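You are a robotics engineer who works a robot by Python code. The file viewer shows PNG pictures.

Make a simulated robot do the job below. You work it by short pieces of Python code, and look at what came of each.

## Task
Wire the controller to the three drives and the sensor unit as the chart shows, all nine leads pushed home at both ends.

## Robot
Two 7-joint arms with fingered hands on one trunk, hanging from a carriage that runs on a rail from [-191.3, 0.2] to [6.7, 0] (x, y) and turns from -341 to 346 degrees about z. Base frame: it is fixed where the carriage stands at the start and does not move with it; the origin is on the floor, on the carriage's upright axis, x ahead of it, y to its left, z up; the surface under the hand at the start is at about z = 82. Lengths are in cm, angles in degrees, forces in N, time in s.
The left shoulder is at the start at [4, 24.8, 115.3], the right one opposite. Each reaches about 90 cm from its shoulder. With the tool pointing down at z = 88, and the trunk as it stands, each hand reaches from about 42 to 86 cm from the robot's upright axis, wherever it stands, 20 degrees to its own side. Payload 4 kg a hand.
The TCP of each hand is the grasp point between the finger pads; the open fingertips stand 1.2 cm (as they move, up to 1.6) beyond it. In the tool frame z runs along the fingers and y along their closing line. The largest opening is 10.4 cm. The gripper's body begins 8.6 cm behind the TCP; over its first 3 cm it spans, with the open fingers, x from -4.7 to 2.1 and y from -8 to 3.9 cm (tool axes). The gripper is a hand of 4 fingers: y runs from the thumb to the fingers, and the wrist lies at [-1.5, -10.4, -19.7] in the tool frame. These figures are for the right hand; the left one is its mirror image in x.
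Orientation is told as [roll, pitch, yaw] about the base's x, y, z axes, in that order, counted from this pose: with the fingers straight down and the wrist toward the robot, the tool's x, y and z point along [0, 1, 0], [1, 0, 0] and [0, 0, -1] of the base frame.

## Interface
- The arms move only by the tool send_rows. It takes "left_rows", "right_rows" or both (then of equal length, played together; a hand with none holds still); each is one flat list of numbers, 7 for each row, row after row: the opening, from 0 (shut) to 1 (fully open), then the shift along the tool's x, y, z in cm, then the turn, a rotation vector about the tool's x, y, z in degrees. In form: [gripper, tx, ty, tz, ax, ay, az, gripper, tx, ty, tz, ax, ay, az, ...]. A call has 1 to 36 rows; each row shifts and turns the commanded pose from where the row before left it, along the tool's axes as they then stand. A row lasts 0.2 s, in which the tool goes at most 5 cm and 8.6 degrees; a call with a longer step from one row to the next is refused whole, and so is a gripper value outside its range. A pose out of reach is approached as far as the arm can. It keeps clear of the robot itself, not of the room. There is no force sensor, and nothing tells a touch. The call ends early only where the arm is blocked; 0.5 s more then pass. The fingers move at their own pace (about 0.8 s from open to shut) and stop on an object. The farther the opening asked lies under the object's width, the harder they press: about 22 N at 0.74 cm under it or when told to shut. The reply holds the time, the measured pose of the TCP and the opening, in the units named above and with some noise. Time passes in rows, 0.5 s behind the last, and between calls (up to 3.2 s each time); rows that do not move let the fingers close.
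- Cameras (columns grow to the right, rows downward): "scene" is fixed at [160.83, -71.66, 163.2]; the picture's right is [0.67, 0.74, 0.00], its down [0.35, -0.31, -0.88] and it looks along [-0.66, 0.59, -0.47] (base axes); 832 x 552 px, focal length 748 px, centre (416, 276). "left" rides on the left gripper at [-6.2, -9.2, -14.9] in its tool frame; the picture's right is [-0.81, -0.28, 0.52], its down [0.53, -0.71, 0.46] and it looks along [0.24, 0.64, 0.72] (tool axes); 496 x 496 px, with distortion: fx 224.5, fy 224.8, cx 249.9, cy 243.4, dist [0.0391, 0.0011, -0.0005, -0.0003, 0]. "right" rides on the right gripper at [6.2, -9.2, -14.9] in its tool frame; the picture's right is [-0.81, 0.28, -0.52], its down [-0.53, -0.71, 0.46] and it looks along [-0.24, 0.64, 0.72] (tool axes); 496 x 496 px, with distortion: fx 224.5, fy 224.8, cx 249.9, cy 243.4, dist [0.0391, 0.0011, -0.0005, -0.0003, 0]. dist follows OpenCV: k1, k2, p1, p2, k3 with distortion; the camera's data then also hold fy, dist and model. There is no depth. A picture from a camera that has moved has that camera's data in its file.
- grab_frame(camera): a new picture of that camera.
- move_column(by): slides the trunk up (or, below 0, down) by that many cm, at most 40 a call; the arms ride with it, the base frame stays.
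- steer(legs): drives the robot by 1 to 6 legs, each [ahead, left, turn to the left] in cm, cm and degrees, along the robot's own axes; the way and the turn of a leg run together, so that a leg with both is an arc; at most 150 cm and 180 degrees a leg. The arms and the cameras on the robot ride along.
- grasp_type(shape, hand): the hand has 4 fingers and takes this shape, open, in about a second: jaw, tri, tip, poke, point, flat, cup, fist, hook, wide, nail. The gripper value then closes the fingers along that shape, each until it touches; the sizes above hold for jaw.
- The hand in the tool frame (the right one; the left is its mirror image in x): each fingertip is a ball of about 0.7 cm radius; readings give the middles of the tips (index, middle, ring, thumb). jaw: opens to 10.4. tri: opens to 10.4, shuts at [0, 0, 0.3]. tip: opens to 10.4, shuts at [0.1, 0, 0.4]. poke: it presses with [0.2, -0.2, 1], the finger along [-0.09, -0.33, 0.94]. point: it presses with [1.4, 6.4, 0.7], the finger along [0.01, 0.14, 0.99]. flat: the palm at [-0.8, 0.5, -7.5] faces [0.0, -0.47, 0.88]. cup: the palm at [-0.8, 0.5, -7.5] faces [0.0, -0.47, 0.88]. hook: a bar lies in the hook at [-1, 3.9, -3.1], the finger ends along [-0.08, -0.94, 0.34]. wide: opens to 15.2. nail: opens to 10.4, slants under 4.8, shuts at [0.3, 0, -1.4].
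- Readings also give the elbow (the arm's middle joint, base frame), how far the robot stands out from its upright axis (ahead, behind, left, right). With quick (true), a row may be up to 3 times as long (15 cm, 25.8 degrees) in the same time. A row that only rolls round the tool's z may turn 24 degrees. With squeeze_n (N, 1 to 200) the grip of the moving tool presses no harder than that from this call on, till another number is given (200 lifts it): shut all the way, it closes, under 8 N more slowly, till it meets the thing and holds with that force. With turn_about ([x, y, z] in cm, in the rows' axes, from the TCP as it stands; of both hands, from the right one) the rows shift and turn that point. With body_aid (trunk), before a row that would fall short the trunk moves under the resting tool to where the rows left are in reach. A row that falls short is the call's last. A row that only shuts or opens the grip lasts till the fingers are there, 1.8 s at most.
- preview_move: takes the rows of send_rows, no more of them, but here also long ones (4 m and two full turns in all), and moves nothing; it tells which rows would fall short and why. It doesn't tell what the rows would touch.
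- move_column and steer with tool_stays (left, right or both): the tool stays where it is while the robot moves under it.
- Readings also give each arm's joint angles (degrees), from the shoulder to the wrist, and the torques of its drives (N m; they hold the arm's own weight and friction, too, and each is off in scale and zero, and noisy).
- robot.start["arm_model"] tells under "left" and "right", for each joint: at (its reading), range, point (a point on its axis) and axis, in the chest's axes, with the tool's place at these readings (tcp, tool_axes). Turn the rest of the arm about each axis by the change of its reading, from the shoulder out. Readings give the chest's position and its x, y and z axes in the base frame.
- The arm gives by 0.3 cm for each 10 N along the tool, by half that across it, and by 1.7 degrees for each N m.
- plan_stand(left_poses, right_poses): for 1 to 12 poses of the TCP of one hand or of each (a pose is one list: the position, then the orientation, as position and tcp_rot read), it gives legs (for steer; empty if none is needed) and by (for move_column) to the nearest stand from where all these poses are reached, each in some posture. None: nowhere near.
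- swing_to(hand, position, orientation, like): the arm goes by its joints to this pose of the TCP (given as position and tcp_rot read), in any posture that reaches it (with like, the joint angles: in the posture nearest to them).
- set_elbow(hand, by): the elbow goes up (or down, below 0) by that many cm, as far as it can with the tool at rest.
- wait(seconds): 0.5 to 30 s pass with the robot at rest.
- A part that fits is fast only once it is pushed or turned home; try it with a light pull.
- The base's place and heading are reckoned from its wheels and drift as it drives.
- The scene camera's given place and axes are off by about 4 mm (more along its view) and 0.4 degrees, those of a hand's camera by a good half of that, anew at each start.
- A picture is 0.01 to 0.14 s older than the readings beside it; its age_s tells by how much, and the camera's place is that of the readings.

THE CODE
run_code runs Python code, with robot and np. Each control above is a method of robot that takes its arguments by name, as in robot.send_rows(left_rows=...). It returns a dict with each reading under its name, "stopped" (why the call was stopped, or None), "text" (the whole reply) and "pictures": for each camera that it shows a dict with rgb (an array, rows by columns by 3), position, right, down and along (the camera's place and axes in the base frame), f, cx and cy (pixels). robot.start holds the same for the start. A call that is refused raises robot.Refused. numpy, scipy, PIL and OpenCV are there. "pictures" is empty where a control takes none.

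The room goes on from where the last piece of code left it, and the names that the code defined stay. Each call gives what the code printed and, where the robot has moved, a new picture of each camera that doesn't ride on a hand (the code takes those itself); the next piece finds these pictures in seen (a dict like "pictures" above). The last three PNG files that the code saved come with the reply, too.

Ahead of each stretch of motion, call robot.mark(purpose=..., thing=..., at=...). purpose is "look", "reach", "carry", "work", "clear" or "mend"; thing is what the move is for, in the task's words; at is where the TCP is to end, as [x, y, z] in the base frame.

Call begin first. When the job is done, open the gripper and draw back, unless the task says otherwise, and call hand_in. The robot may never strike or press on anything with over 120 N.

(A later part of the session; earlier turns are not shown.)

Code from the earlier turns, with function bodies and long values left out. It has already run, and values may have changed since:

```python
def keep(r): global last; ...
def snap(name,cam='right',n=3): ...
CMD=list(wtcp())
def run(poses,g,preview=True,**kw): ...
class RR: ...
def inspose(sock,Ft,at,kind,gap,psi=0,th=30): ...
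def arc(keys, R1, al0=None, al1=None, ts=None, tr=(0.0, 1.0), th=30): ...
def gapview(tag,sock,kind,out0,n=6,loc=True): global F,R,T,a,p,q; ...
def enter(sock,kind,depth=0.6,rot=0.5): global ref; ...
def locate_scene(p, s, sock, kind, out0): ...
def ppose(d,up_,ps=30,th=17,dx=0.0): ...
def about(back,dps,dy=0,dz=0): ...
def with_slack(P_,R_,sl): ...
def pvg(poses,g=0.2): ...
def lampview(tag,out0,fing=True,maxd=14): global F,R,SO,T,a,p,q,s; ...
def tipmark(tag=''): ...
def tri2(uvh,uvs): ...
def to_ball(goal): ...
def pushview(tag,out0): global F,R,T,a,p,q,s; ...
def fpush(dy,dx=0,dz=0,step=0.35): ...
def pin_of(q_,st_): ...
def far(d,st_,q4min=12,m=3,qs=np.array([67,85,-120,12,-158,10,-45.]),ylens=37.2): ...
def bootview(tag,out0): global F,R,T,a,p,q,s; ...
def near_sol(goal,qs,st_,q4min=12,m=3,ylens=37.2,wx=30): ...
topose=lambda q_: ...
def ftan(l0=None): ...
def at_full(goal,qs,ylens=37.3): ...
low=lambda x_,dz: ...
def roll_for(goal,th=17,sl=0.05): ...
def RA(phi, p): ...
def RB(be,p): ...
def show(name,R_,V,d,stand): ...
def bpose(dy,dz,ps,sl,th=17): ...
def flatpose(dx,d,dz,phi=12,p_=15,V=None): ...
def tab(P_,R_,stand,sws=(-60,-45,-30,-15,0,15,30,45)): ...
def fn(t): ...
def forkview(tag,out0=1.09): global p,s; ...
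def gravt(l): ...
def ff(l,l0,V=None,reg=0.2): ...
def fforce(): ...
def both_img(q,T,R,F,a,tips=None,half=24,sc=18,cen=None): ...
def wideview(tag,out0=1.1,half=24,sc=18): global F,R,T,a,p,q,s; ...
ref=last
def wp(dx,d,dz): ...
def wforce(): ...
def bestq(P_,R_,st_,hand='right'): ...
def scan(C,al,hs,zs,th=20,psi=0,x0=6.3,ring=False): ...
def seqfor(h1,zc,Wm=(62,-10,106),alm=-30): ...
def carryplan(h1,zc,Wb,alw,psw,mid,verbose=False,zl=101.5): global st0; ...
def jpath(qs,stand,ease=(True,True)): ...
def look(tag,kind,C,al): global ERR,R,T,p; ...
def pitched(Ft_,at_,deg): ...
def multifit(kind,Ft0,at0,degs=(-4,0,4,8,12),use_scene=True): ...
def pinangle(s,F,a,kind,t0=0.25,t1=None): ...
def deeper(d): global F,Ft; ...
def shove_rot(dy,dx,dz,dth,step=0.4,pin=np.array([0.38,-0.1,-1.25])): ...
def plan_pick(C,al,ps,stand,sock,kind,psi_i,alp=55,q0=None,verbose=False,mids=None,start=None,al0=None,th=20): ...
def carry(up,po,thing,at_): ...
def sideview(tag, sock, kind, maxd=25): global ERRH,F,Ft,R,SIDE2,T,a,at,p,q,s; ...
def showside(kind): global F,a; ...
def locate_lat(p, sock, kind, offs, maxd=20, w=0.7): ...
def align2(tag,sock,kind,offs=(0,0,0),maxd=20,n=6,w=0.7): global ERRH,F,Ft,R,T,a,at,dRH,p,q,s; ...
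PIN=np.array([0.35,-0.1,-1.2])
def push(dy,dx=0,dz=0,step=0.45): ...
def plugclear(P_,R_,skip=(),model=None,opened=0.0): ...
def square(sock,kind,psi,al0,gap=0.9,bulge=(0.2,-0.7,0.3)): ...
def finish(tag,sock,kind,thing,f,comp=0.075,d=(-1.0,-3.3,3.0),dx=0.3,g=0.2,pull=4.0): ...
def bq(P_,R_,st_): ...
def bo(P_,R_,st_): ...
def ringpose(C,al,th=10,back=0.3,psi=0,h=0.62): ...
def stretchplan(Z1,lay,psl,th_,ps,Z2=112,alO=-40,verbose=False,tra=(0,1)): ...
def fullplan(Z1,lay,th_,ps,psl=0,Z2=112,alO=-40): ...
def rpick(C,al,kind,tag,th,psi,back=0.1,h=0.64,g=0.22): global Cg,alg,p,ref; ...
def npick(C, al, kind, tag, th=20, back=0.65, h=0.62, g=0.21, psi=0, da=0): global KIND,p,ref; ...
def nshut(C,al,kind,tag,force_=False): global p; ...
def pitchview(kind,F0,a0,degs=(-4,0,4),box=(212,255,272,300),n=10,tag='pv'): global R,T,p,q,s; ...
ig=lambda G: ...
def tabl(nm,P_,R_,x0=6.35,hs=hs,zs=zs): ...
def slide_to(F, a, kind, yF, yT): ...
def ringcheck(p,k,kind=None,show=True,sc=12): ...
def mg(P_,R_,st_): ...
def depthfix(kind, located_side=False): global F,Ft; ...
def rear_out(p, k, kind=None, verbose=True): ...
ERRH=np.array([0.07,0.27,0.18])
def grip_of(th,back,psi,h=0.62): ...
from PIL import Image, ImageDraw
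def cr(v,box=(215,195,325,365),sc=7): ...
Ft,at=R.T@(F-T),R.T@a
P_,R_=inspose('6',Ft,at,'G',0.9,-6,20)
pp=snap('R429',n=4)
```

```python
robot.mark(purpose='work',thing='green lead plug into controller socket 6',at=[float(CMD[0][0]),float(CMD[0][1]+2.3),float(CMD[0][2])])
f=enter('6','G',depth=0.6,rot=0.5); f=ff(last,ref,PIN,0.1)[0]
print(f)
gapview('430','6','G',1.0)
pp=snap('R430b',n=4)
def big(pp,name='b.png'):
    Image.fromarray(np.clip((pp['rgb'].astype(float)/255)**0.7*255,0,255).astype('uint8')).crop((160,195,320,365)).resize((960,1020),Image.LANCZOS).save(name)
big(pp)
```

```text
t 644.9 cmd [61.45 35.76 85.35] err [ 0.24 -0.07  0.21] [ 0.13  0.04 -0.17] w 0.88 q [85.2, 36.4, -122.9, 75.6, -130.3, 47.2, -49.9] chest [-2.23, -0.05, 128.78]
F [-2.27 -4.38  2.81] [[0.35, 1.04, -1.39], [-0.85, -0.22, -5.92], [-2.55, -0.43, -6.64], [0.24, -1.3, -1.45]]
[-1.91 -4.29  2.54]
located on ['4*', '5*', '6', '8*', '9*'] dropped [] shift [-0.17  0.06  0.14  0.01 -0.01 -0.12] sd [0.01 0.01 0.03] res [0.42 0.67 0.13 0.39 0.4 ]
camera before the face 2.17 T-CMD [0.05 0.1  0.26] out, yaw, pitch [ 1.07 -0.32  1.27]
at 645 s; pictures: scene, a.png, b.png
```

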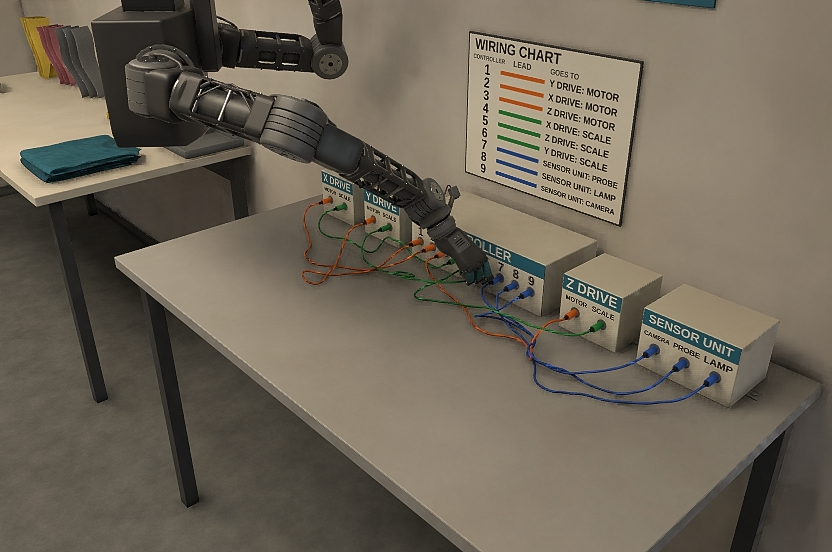

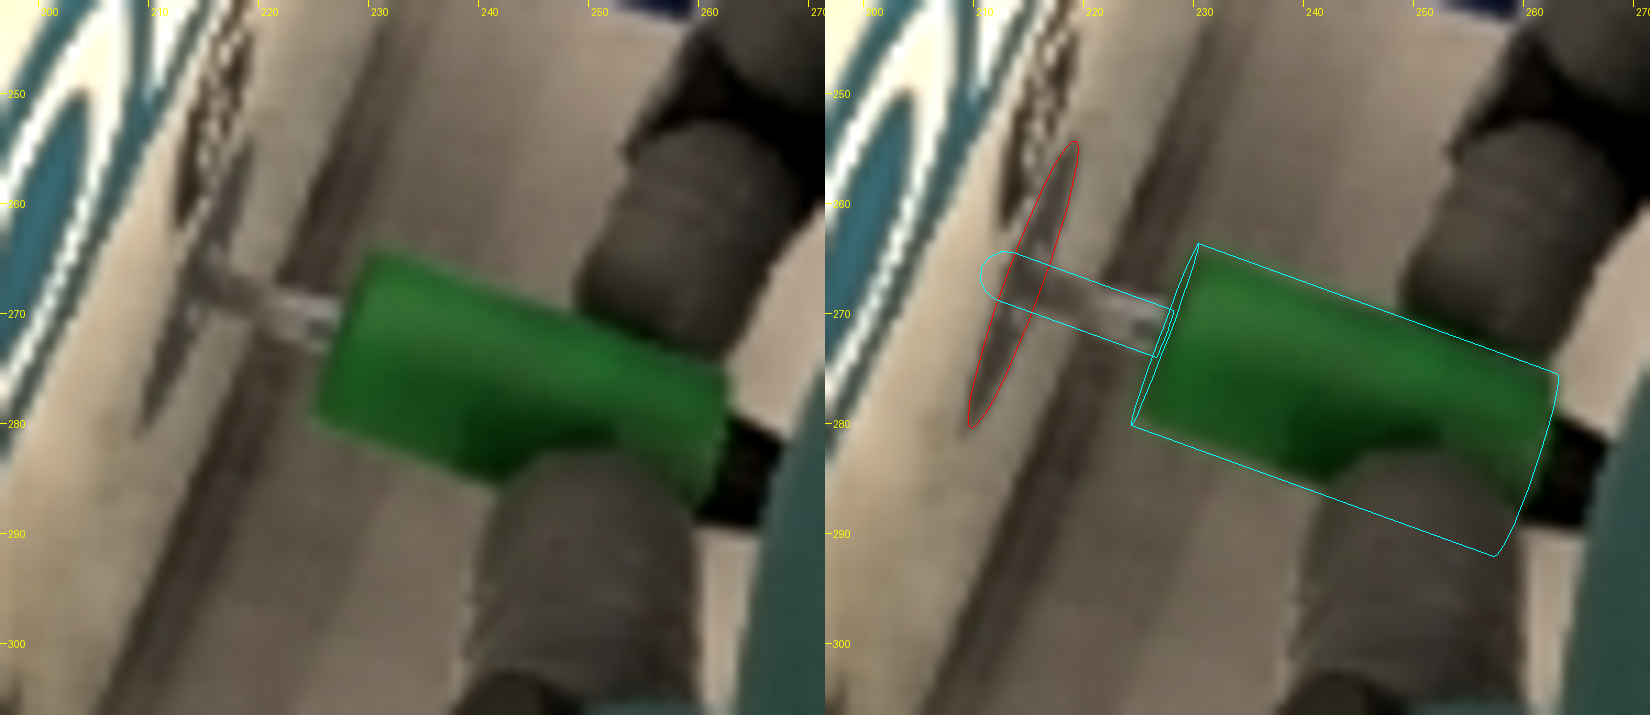

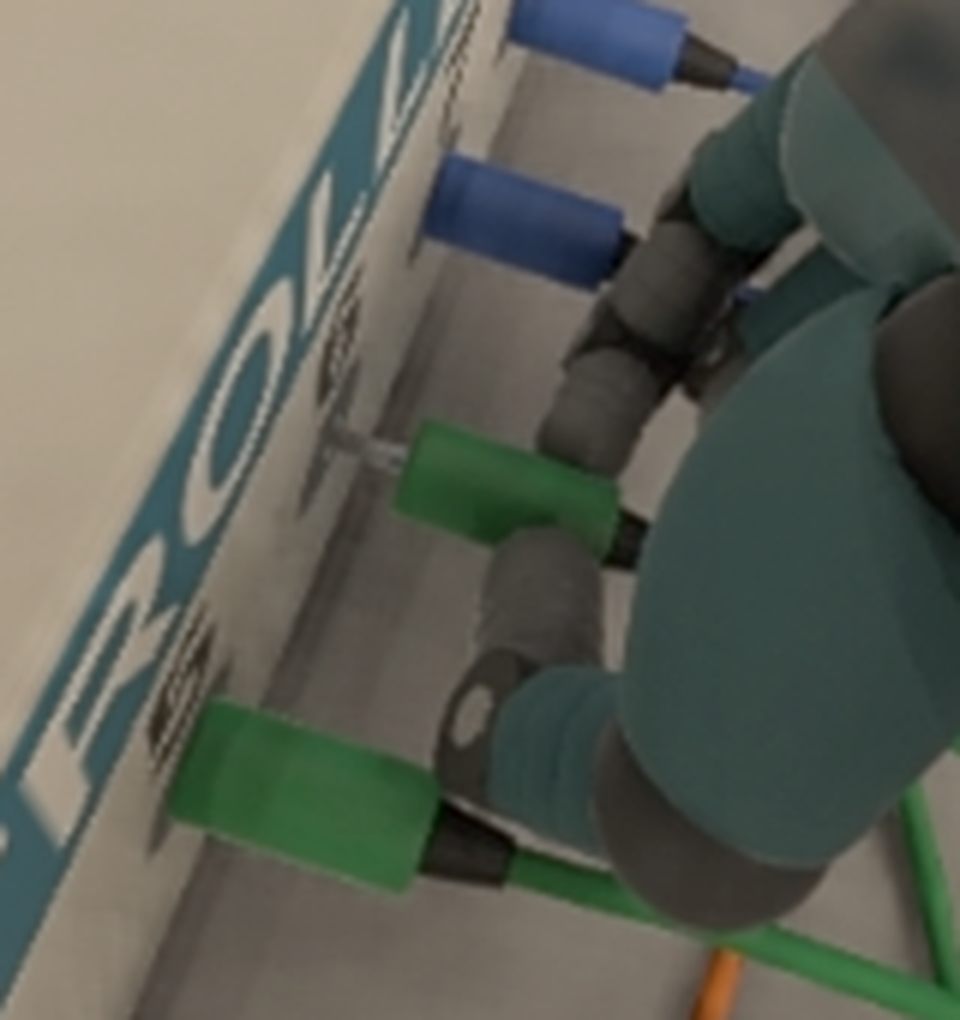

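```python
f=push(1.6,dx=-0.2,dz=0.1)
print(f)
gapview('431','6','G',0.2)
pp=snap('R431b',n=4); big(pp)
```

```text
t 646.1 cmd [61.25 37.36 85.45] err [ 0.36 -1.08  0.17] [-0.07 -0.06 -1.35] w 0.85 q [84.8, 34.5, -122.3, 73.5, -129.3, 48.1, -49.8] chest [-2.3, -0.32, 128.73]
   F [ -7.2 -26.8  10. ] tips [0.33, 1.01, -1.38] [0.21, -1.19, -1.61]
[ -7.19 -26.78  10.  ]
located on ['4*', '8*', '9*'] dropped [] shift [ 0.09  0.17  0.   -0.   -0.    0.07] sd [0.01 0.02 0.04] res [0.02 0.08 0.05]
camera before the face 1.40 T-CMD [ 0.23 -0.96  0.14] out, yaw, pitch [ 0.61 -0.16  1.77]
at 646 s; pictures: scene, a.png, b.png
```

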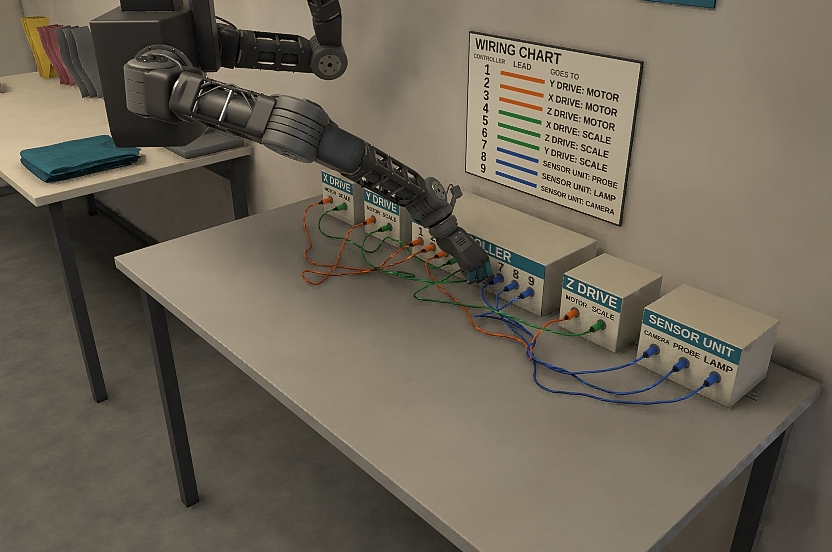

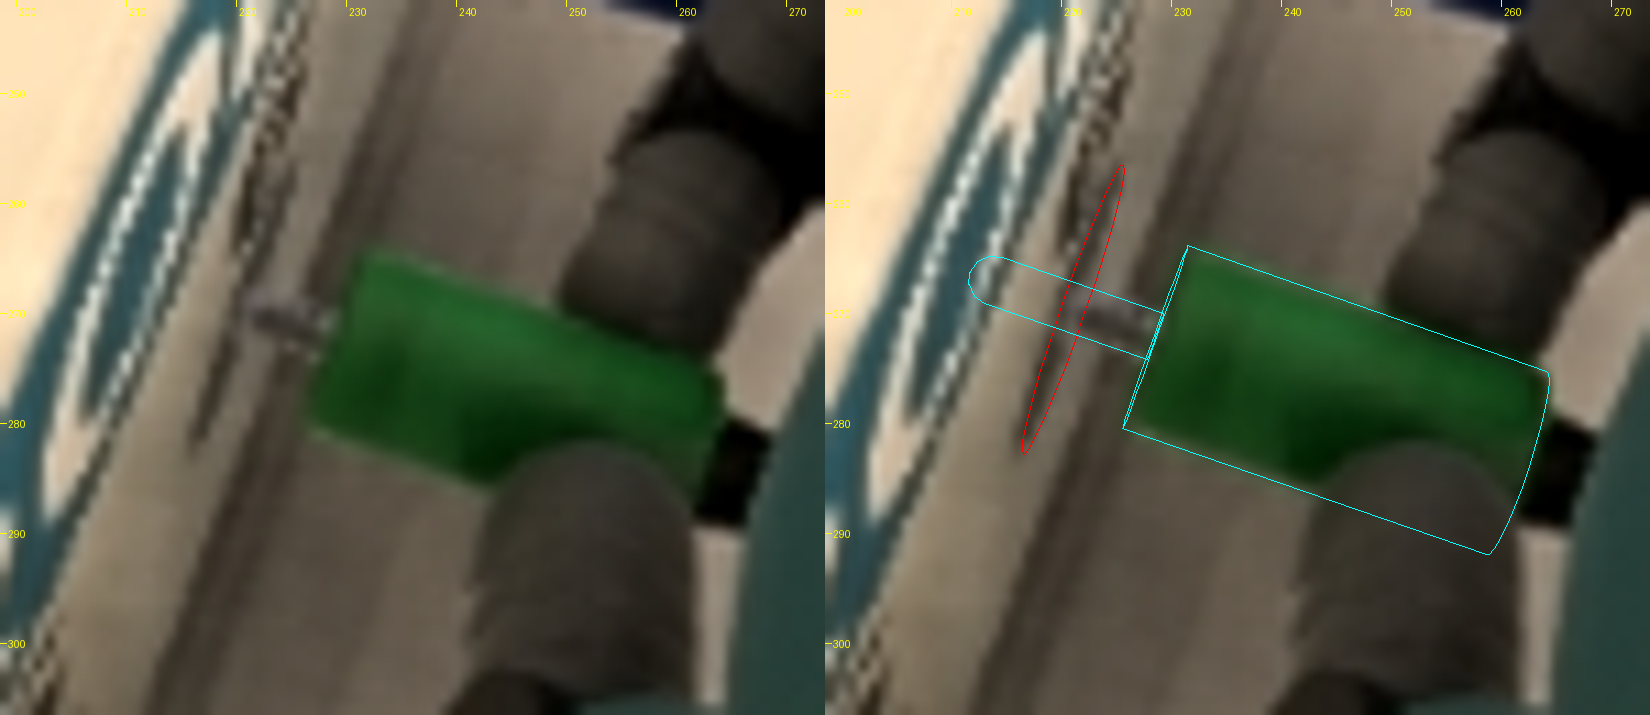

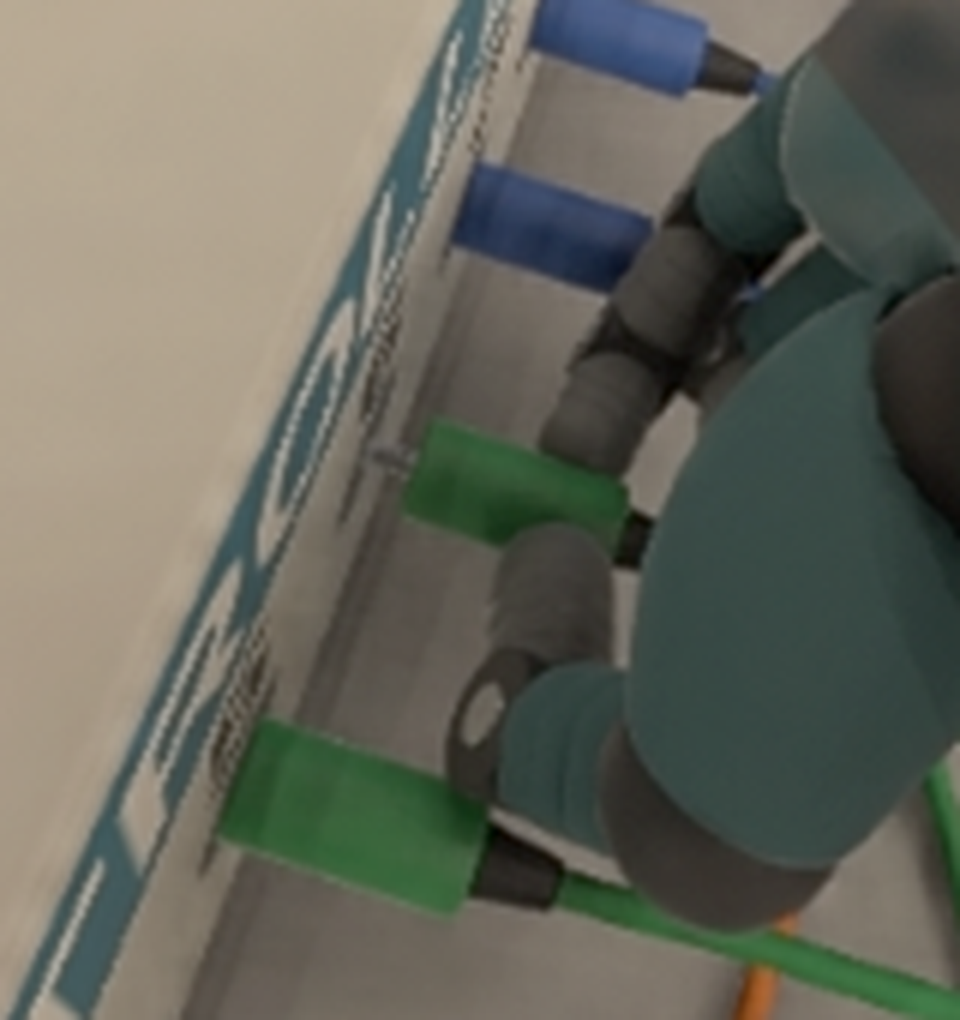

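```python
print(PIN)
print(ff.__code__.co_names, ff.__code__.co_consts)
print(ff(last,ref,PIN,0.1))
for nm,V in (('pinch',PIN),('index knuckle',np.array([0.8,3.2,-1.4])),('thumb knuckle',np.array([0.9,-3.8,-1.4])),('middle',np.array([-0.5,3.0,-3.0]))):
    print(nm,ff(last,ref,V,0.1))
print([k for k in last.keys()])
```

```text
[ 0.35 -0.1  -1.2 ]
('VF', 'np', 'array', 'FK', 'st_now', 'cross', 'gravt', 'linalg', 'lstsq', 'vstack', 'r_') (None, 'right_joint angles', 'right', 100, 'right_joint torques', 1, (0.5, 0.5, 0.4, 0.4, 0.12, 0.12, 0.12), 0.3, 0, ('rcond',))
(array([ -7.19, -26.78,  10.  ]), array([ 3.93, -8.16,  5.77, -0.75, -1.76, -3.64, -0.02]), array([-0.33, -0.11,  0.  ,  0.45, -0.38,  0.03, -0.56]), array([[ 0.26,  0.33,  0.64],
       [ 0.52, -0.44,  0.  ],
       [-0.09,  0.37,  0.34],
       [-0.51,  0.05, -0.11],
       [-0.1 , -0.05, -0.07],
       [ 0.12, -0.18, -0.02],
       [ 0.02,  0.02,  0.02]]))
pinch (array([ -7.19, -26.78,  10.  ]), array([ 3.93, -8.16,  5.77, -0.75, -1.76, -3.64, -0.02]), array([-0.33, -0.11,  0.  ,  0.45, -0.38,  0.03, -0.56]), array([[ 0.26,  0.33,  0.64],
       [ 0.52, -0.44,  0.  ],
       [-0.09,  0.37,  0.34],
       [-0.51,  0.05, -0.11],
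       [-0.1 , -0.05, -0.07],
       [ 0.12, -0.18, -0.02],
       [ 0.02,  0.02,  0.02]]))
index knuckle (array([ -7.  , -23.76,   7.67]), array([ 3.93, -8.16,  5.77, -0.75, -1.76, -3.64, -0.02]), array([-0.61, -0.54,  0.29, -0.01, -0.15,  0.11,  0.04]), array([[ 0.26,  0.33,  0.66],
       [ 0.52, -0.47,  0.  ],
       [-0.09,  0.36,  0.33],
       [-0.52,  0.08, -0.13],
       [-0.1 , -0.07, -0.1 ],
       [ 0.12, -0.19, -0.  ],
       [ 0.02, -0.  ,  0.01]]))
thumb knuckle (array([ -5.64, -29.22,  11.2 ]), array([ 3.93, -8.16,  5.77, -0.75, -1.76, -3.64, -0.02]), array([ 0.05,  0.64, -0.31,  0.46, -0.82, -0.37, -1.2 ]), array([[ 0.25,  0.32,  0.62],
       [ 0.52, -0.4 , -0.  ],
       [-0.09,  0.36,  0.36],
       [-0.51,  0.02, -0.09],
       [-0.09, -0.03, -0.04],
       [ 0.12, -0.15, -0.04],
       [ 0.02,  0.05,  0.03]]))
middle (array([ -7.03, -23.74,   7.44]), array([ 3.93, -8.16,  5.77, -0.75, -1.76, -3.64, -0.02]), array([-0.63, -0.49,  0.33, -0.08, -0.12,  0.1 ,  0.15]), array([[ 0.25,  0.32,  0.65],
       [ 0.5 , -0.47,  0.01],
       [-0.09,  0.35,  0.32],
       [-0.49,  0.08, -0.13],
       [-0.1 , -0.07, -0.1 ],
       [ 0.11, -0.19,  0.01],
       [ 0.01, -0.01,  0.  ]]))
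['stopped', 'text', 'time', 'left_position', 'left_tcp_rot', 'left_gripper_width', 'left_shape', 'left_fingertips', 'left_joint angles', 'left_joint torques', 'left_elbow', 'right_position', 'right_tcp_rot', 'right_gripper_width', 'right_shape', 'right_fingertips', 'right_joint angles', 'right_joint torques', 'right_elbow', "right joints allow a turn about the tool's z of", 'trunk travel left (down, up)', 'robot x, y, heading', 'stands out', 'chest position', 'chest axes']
at 646 s; pictures: none, as the robot has not moved
```

```python
R6=CMD[1].copy()
pts=[[61.36,36.65,85.38],[61.43,36.15,85.32],[61.43,35.9,85.3],[61.43,35.5,85.3],[61.43,35.0,85.3],[61.43,34.65,85.3]]
robot.mark(purpose='mend',thing='green lead plug in controller socket 6: take it by the shoulder, clear of plug 7',at=pts[-1])
run([(np.array(x),R6) for x in pts],[0,0,0.14,0.14,0.14,0.14])
print(ff(last,ref,PIN,0.1)[0], last['right_fingertips'])
gapview('432','6','G',0.6)
pp=snap('R432b',n=4); big(pp)
```

```text
t 647.7 cmd [61.43 34.65 85.3 ] err [0.11 0.18 0.29] [ 0.04  0.24 -0.06] w 1.46 q [85.3, 38.1, -122.9, 77.7, -131.5, 47.4, -49.4] chest [-2.2, -0.01, 128.73]
[-0.15  0.1  -1.17] [[0.35, 1.39, -1.4], [-0.8, -0.42, -5.42], [-2.52, -0.52, -6.12], [0.19, -1.48, -1.44]]
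located on ['4*', '5*', '6', '7*'] dropped ['9*', '8*'] shift [ 0.03  0.05  0.05  0.    0.02 -0.35] sd [0.01 0.01 0.03] res [0.29 0.31 0.09 0.4 ]
camera before the face 3.05 T-CMD [0.03 0.29 0.23] out, yaw, pitch [ 0.66 -1.48  2.94]
at 648 s; pictures: scene, a.png, b.png
```

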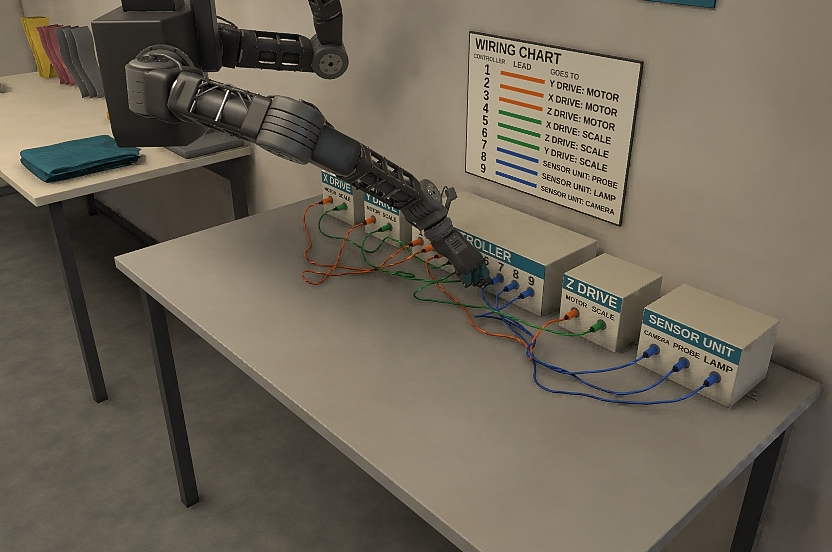

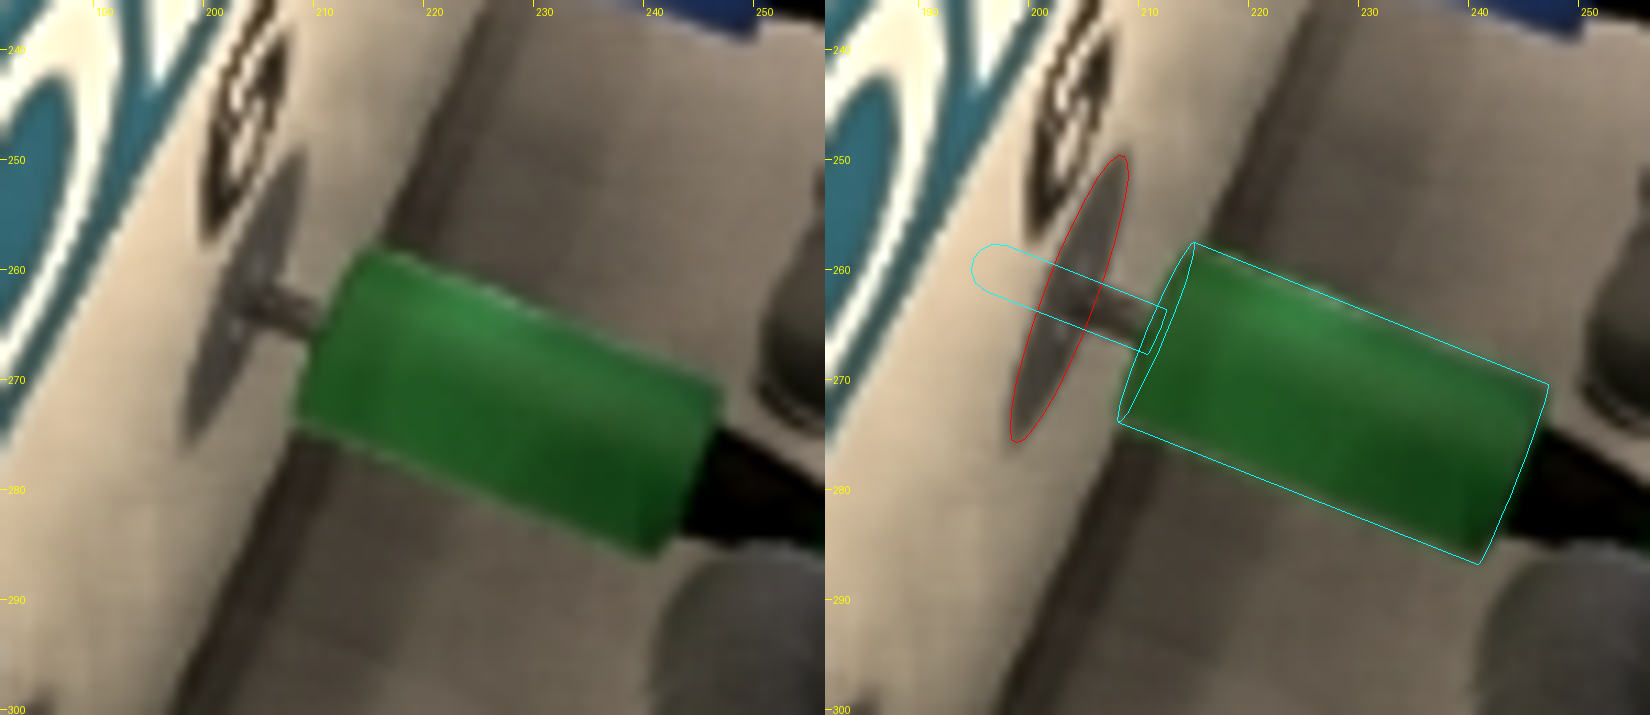

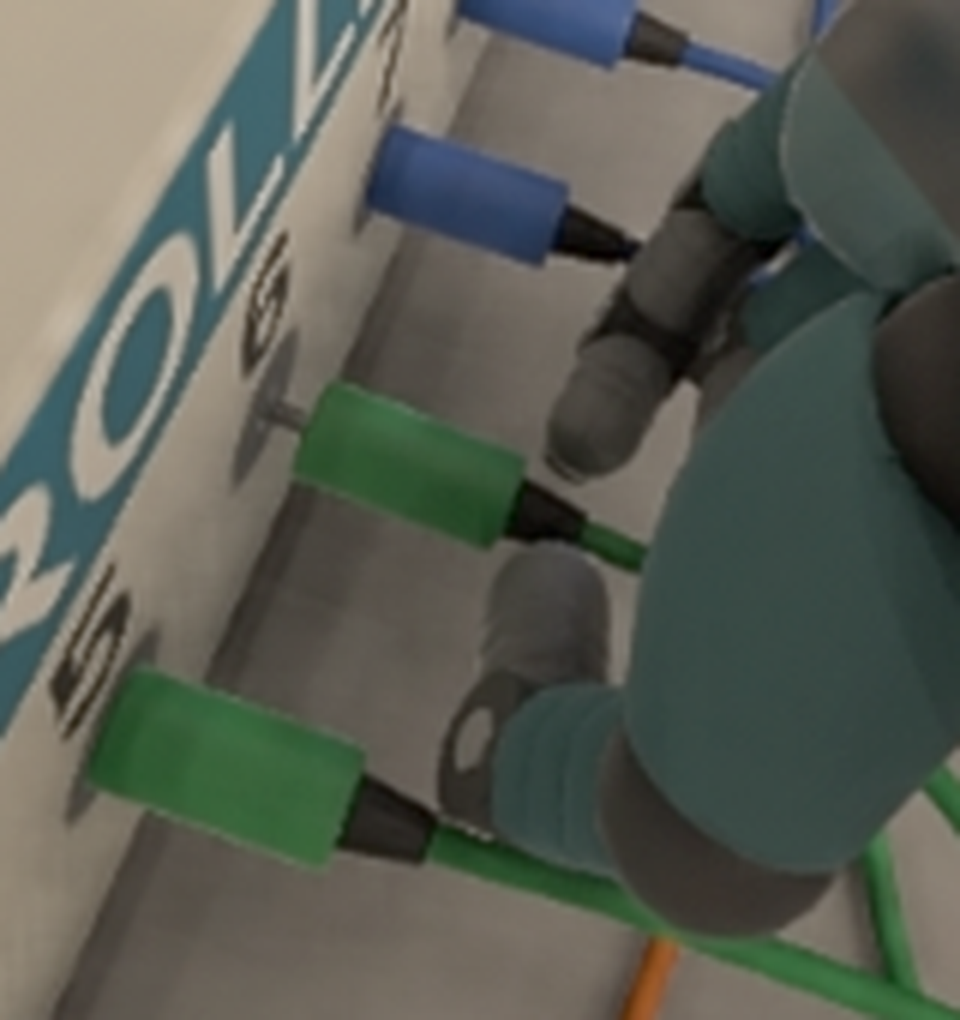

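```python
robot.mark(purpose='work',thing='green lead plug into controller socket 6',at=[61.3,35.95,85.4])
run([(CMD[0].copy(),CMD[1].copy())],0)
print(ff(last,ref,PIN,0.1)[0], last['right_fingertips'])
f=push(1.3,dx=-0.15,dz=0.13)
print(ff(last,ref,PIN,0.1)[2])
gapview('433','6','G',0.1)
pp=snap('R433b',n=4); big(pp)
```

```text
t 649.2 cmd [61.43 34.65 85.3 ] err [0.15 0.03 0.12] [ 0.04  0.24 -0.06] w 0.27 q [85.3, 38.1, -122.9, 77.7, -131.4, 47.4, -49.4] chest [-2.18, -0.03, 128.74]
[-0.14 -1.76 -0.16] [[0.42, 0.59, -1.47], [-0.89, -0.3, -5.31], [-2.49, -0.71, -6.12], [0.32, -0.89, -1.57]]
t 650.1 cmd [61.28 35.95 85.43] err [ 0.32 -0.84 -0.06] [-0.26  0.25 -0.63] w 0.17 q [84.9, 36.8, -122.5, 75.8, -130.3, 47.6, -50.0] chest [-2.22, -0.22, 128.84]
   F [  0.1 -14.8   0.7] tips [0.46, 0.63, -1.41] [0.05, -0.83, -1.62]
[-0.36 -0.4   0.13  0.3  -0.18  0.11  0.06]
located on ['4*', '5*', '7*', '8*', '9*'] dropped [] shift [-0.08  0.09  0.01 -0.    0.01  0.32] sd [0.02 0.02 0.03] res [0.84 0.81 0.18 0.12 0.09]
camera before the face 2.70 T-CMD [ 0.36 -0.75 -0.01] out, yaw, pitch [0.53 0.78 0.44]
at 650 s; pictures: scene, a.png, b.png
```

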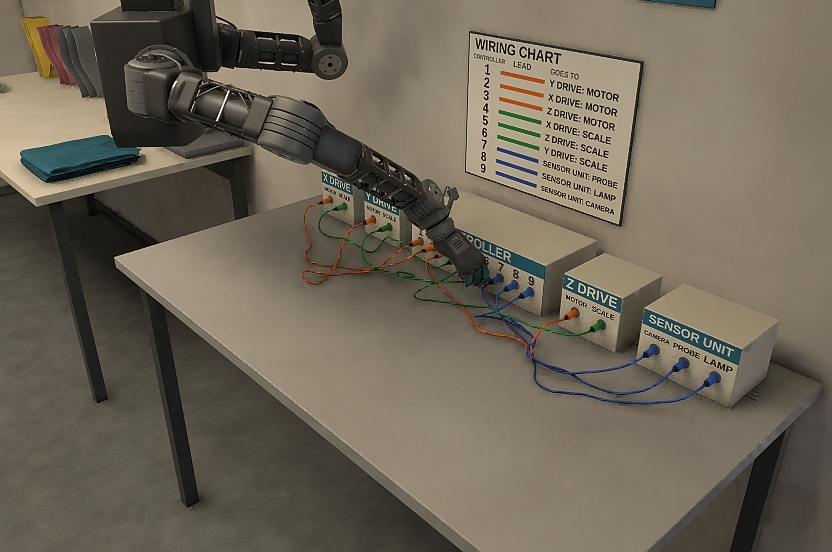

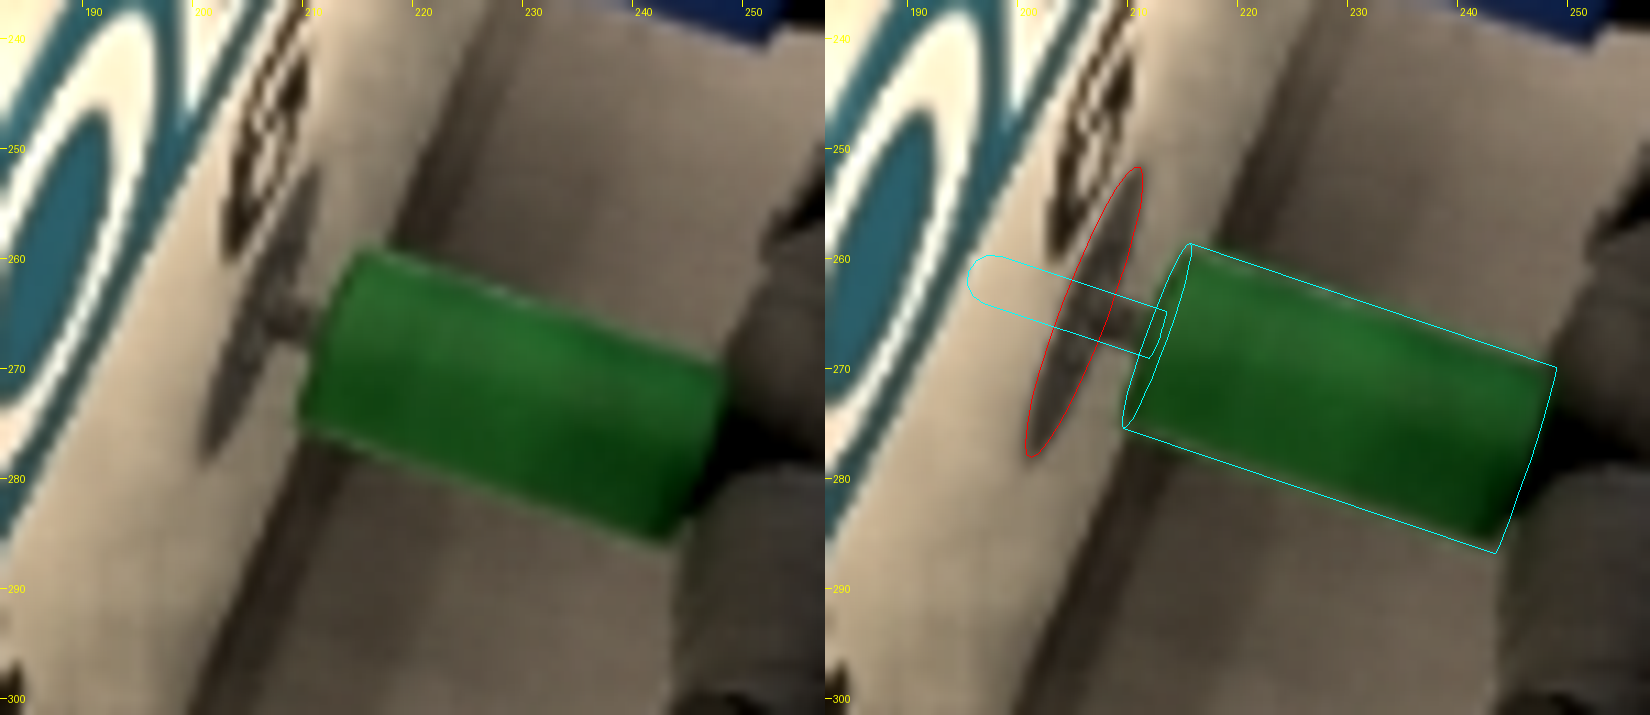

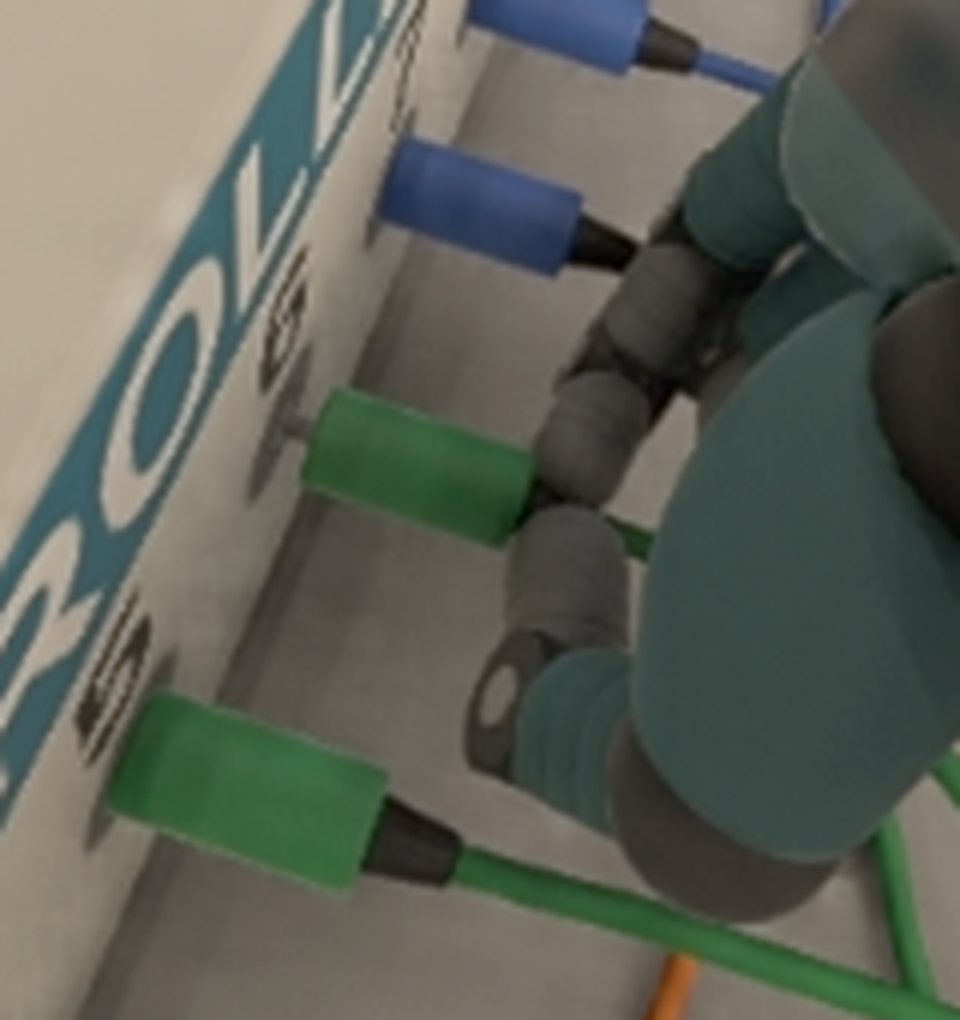

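```python
f=push(0.6,dx=-0.15,dz=0.13,step=0.3)
print(ff(last,ref,PIN,0.1)[2])
gapview('434','6','G',0.1)
pp=snap('R434b',n=4); big(pp)
```

```text
t 650.8 cmd [61.13 36.55 85.56] err [ 0.66 -1.4  -0.26] [-0.36  0.25 -0.82] w 0.17 q [84.8, 36.3, -122.3, 75.2, -130.0, 47.8, -50.1] chest [-2.31, -0.29, 128.89]
   F [  0.1 -23.3   0.5] tips [0.46, 0.63, -1.41] [0.05, -0.83, -1.62]
[ 0.23  0.03 -0.41  0.25 -0.09 -0.03 -0.01]
located on ['4*', '5*', '7*', '8*', '9*'] dropped [] shift [-0.04  0.02 -0.06 -0.    0.01 -0.12] sd [0.01 0.01 0.03] res [0.2  0.25 0.3  0.09 0.09]
camera before the face 2.49 T-CMD [ 0.5  -1.23 -0.2 ] out, yaw, pitch [0.45 0.38 0.54]
at 651 s; pictures: scene, a.png, b.png
```

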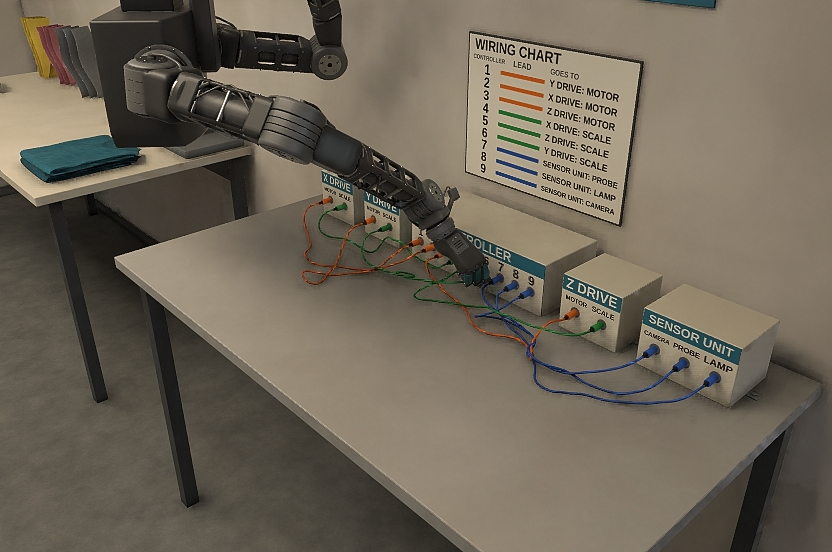

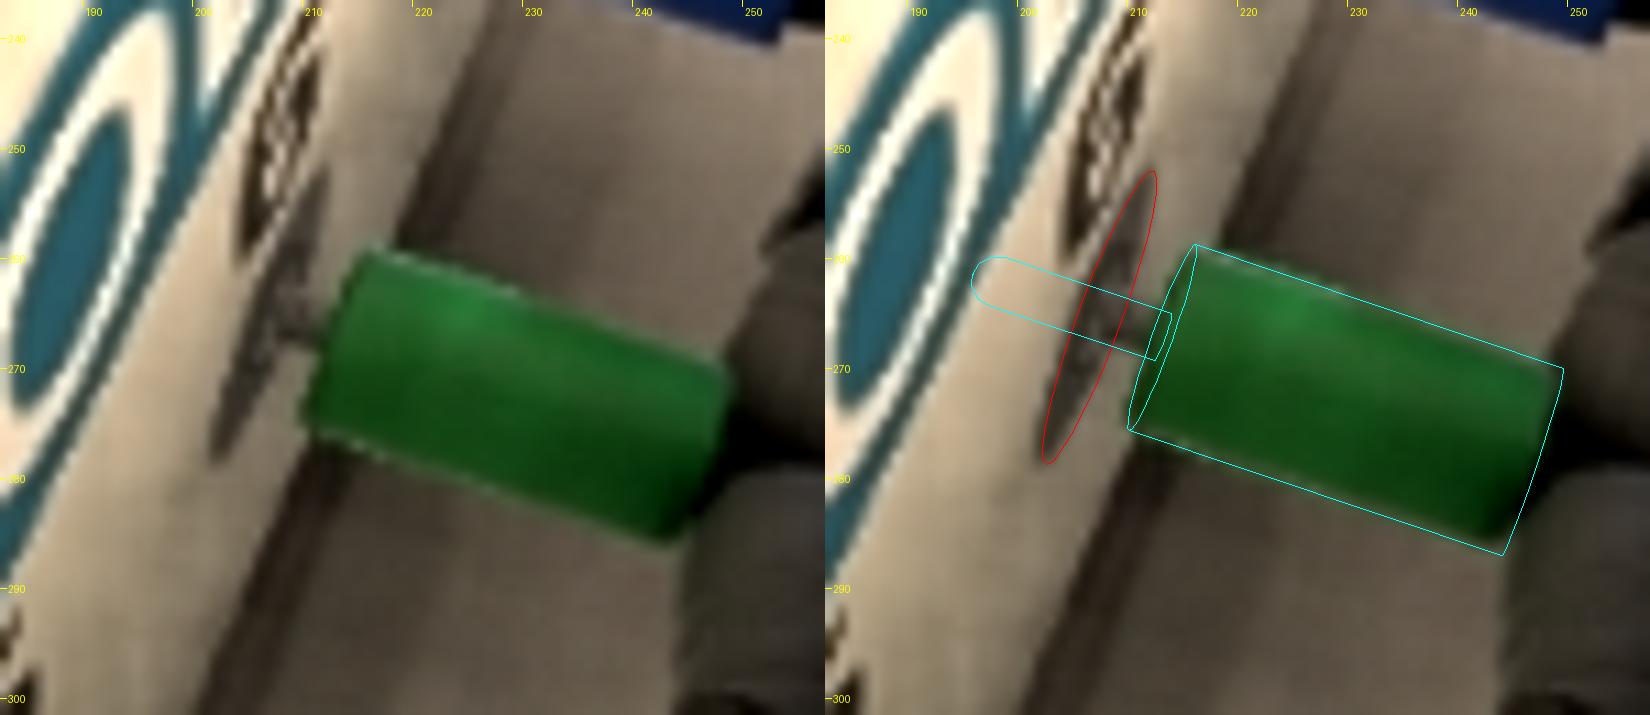

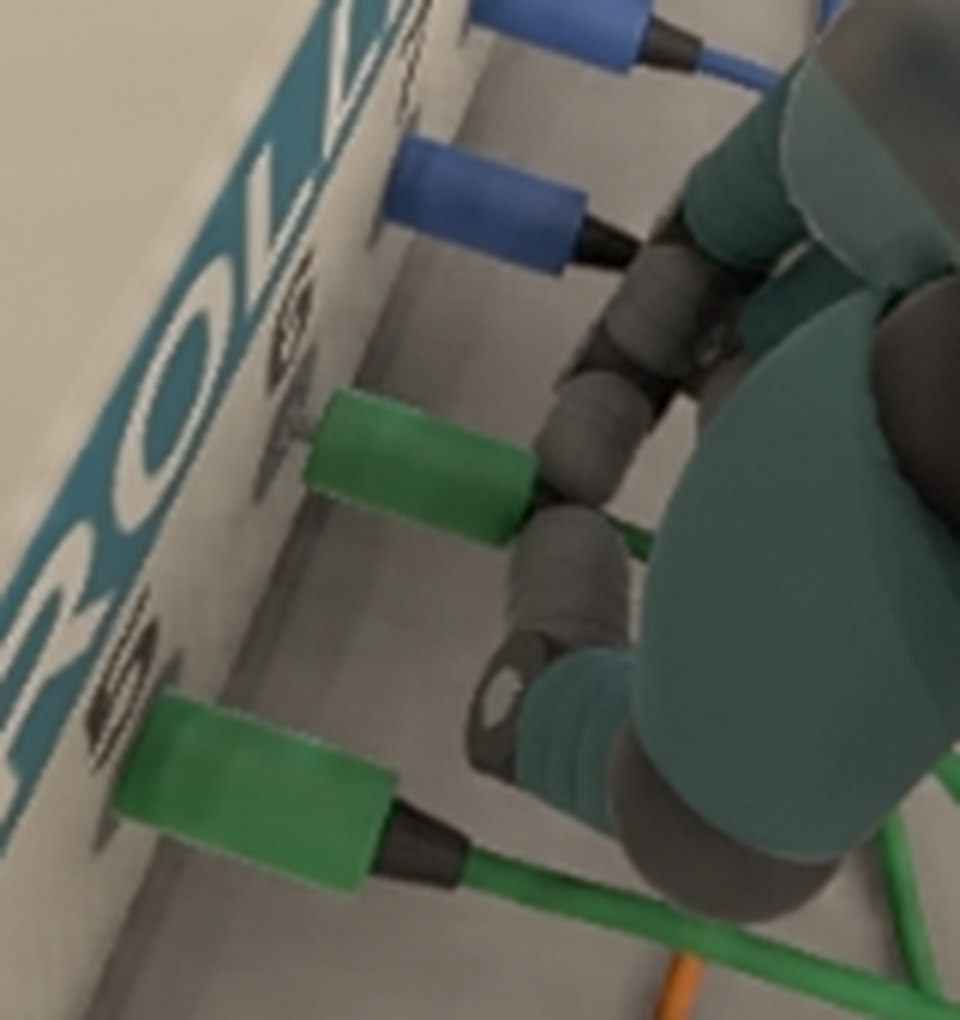

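```python
f=push(0.4,dx=-0.1,dz=-0.05,step=0.2)
print(ff(last,ref,PIN,0.1)[2])
gapview('435','6','G',0.1)
pp=snap('R435b',n=4); big(pp)
```

```text
t 651.4 cmd [61.03 36.95 85.51] err [ 0.75 -1.76 -0.25] [-0.36  0.25 -0.92] w 0.18 q [84.7, 36.1, -122.3, 75.0, -130.0, 48.0, -50.1] chest [-2.29, -0.33, 128.89]
   F [ -1.  -29.4   3.5] tips [0.41, 0.61, -1.44] [0.05, -0.83, -1.62]
[-0.18 -0.49  0.22 -0.28  0.02  0.08 -0.02]
located on ['4*', '5*', '7*', '8*', '9*'] dropped [] shift [-0.08  0.21 -0.02 -0.    0.02 -0.11] sd [0.01 0.01 0.03] res [0.2  0.35 0.26 0.06 0.13]
camera before the face 2.38 T-CMD [ 0.6  -1.6  -0.19] out, yaw, pitch [0.42 0.36 0.98]
at 651 s; pictures: scene, a.png, b.png
```

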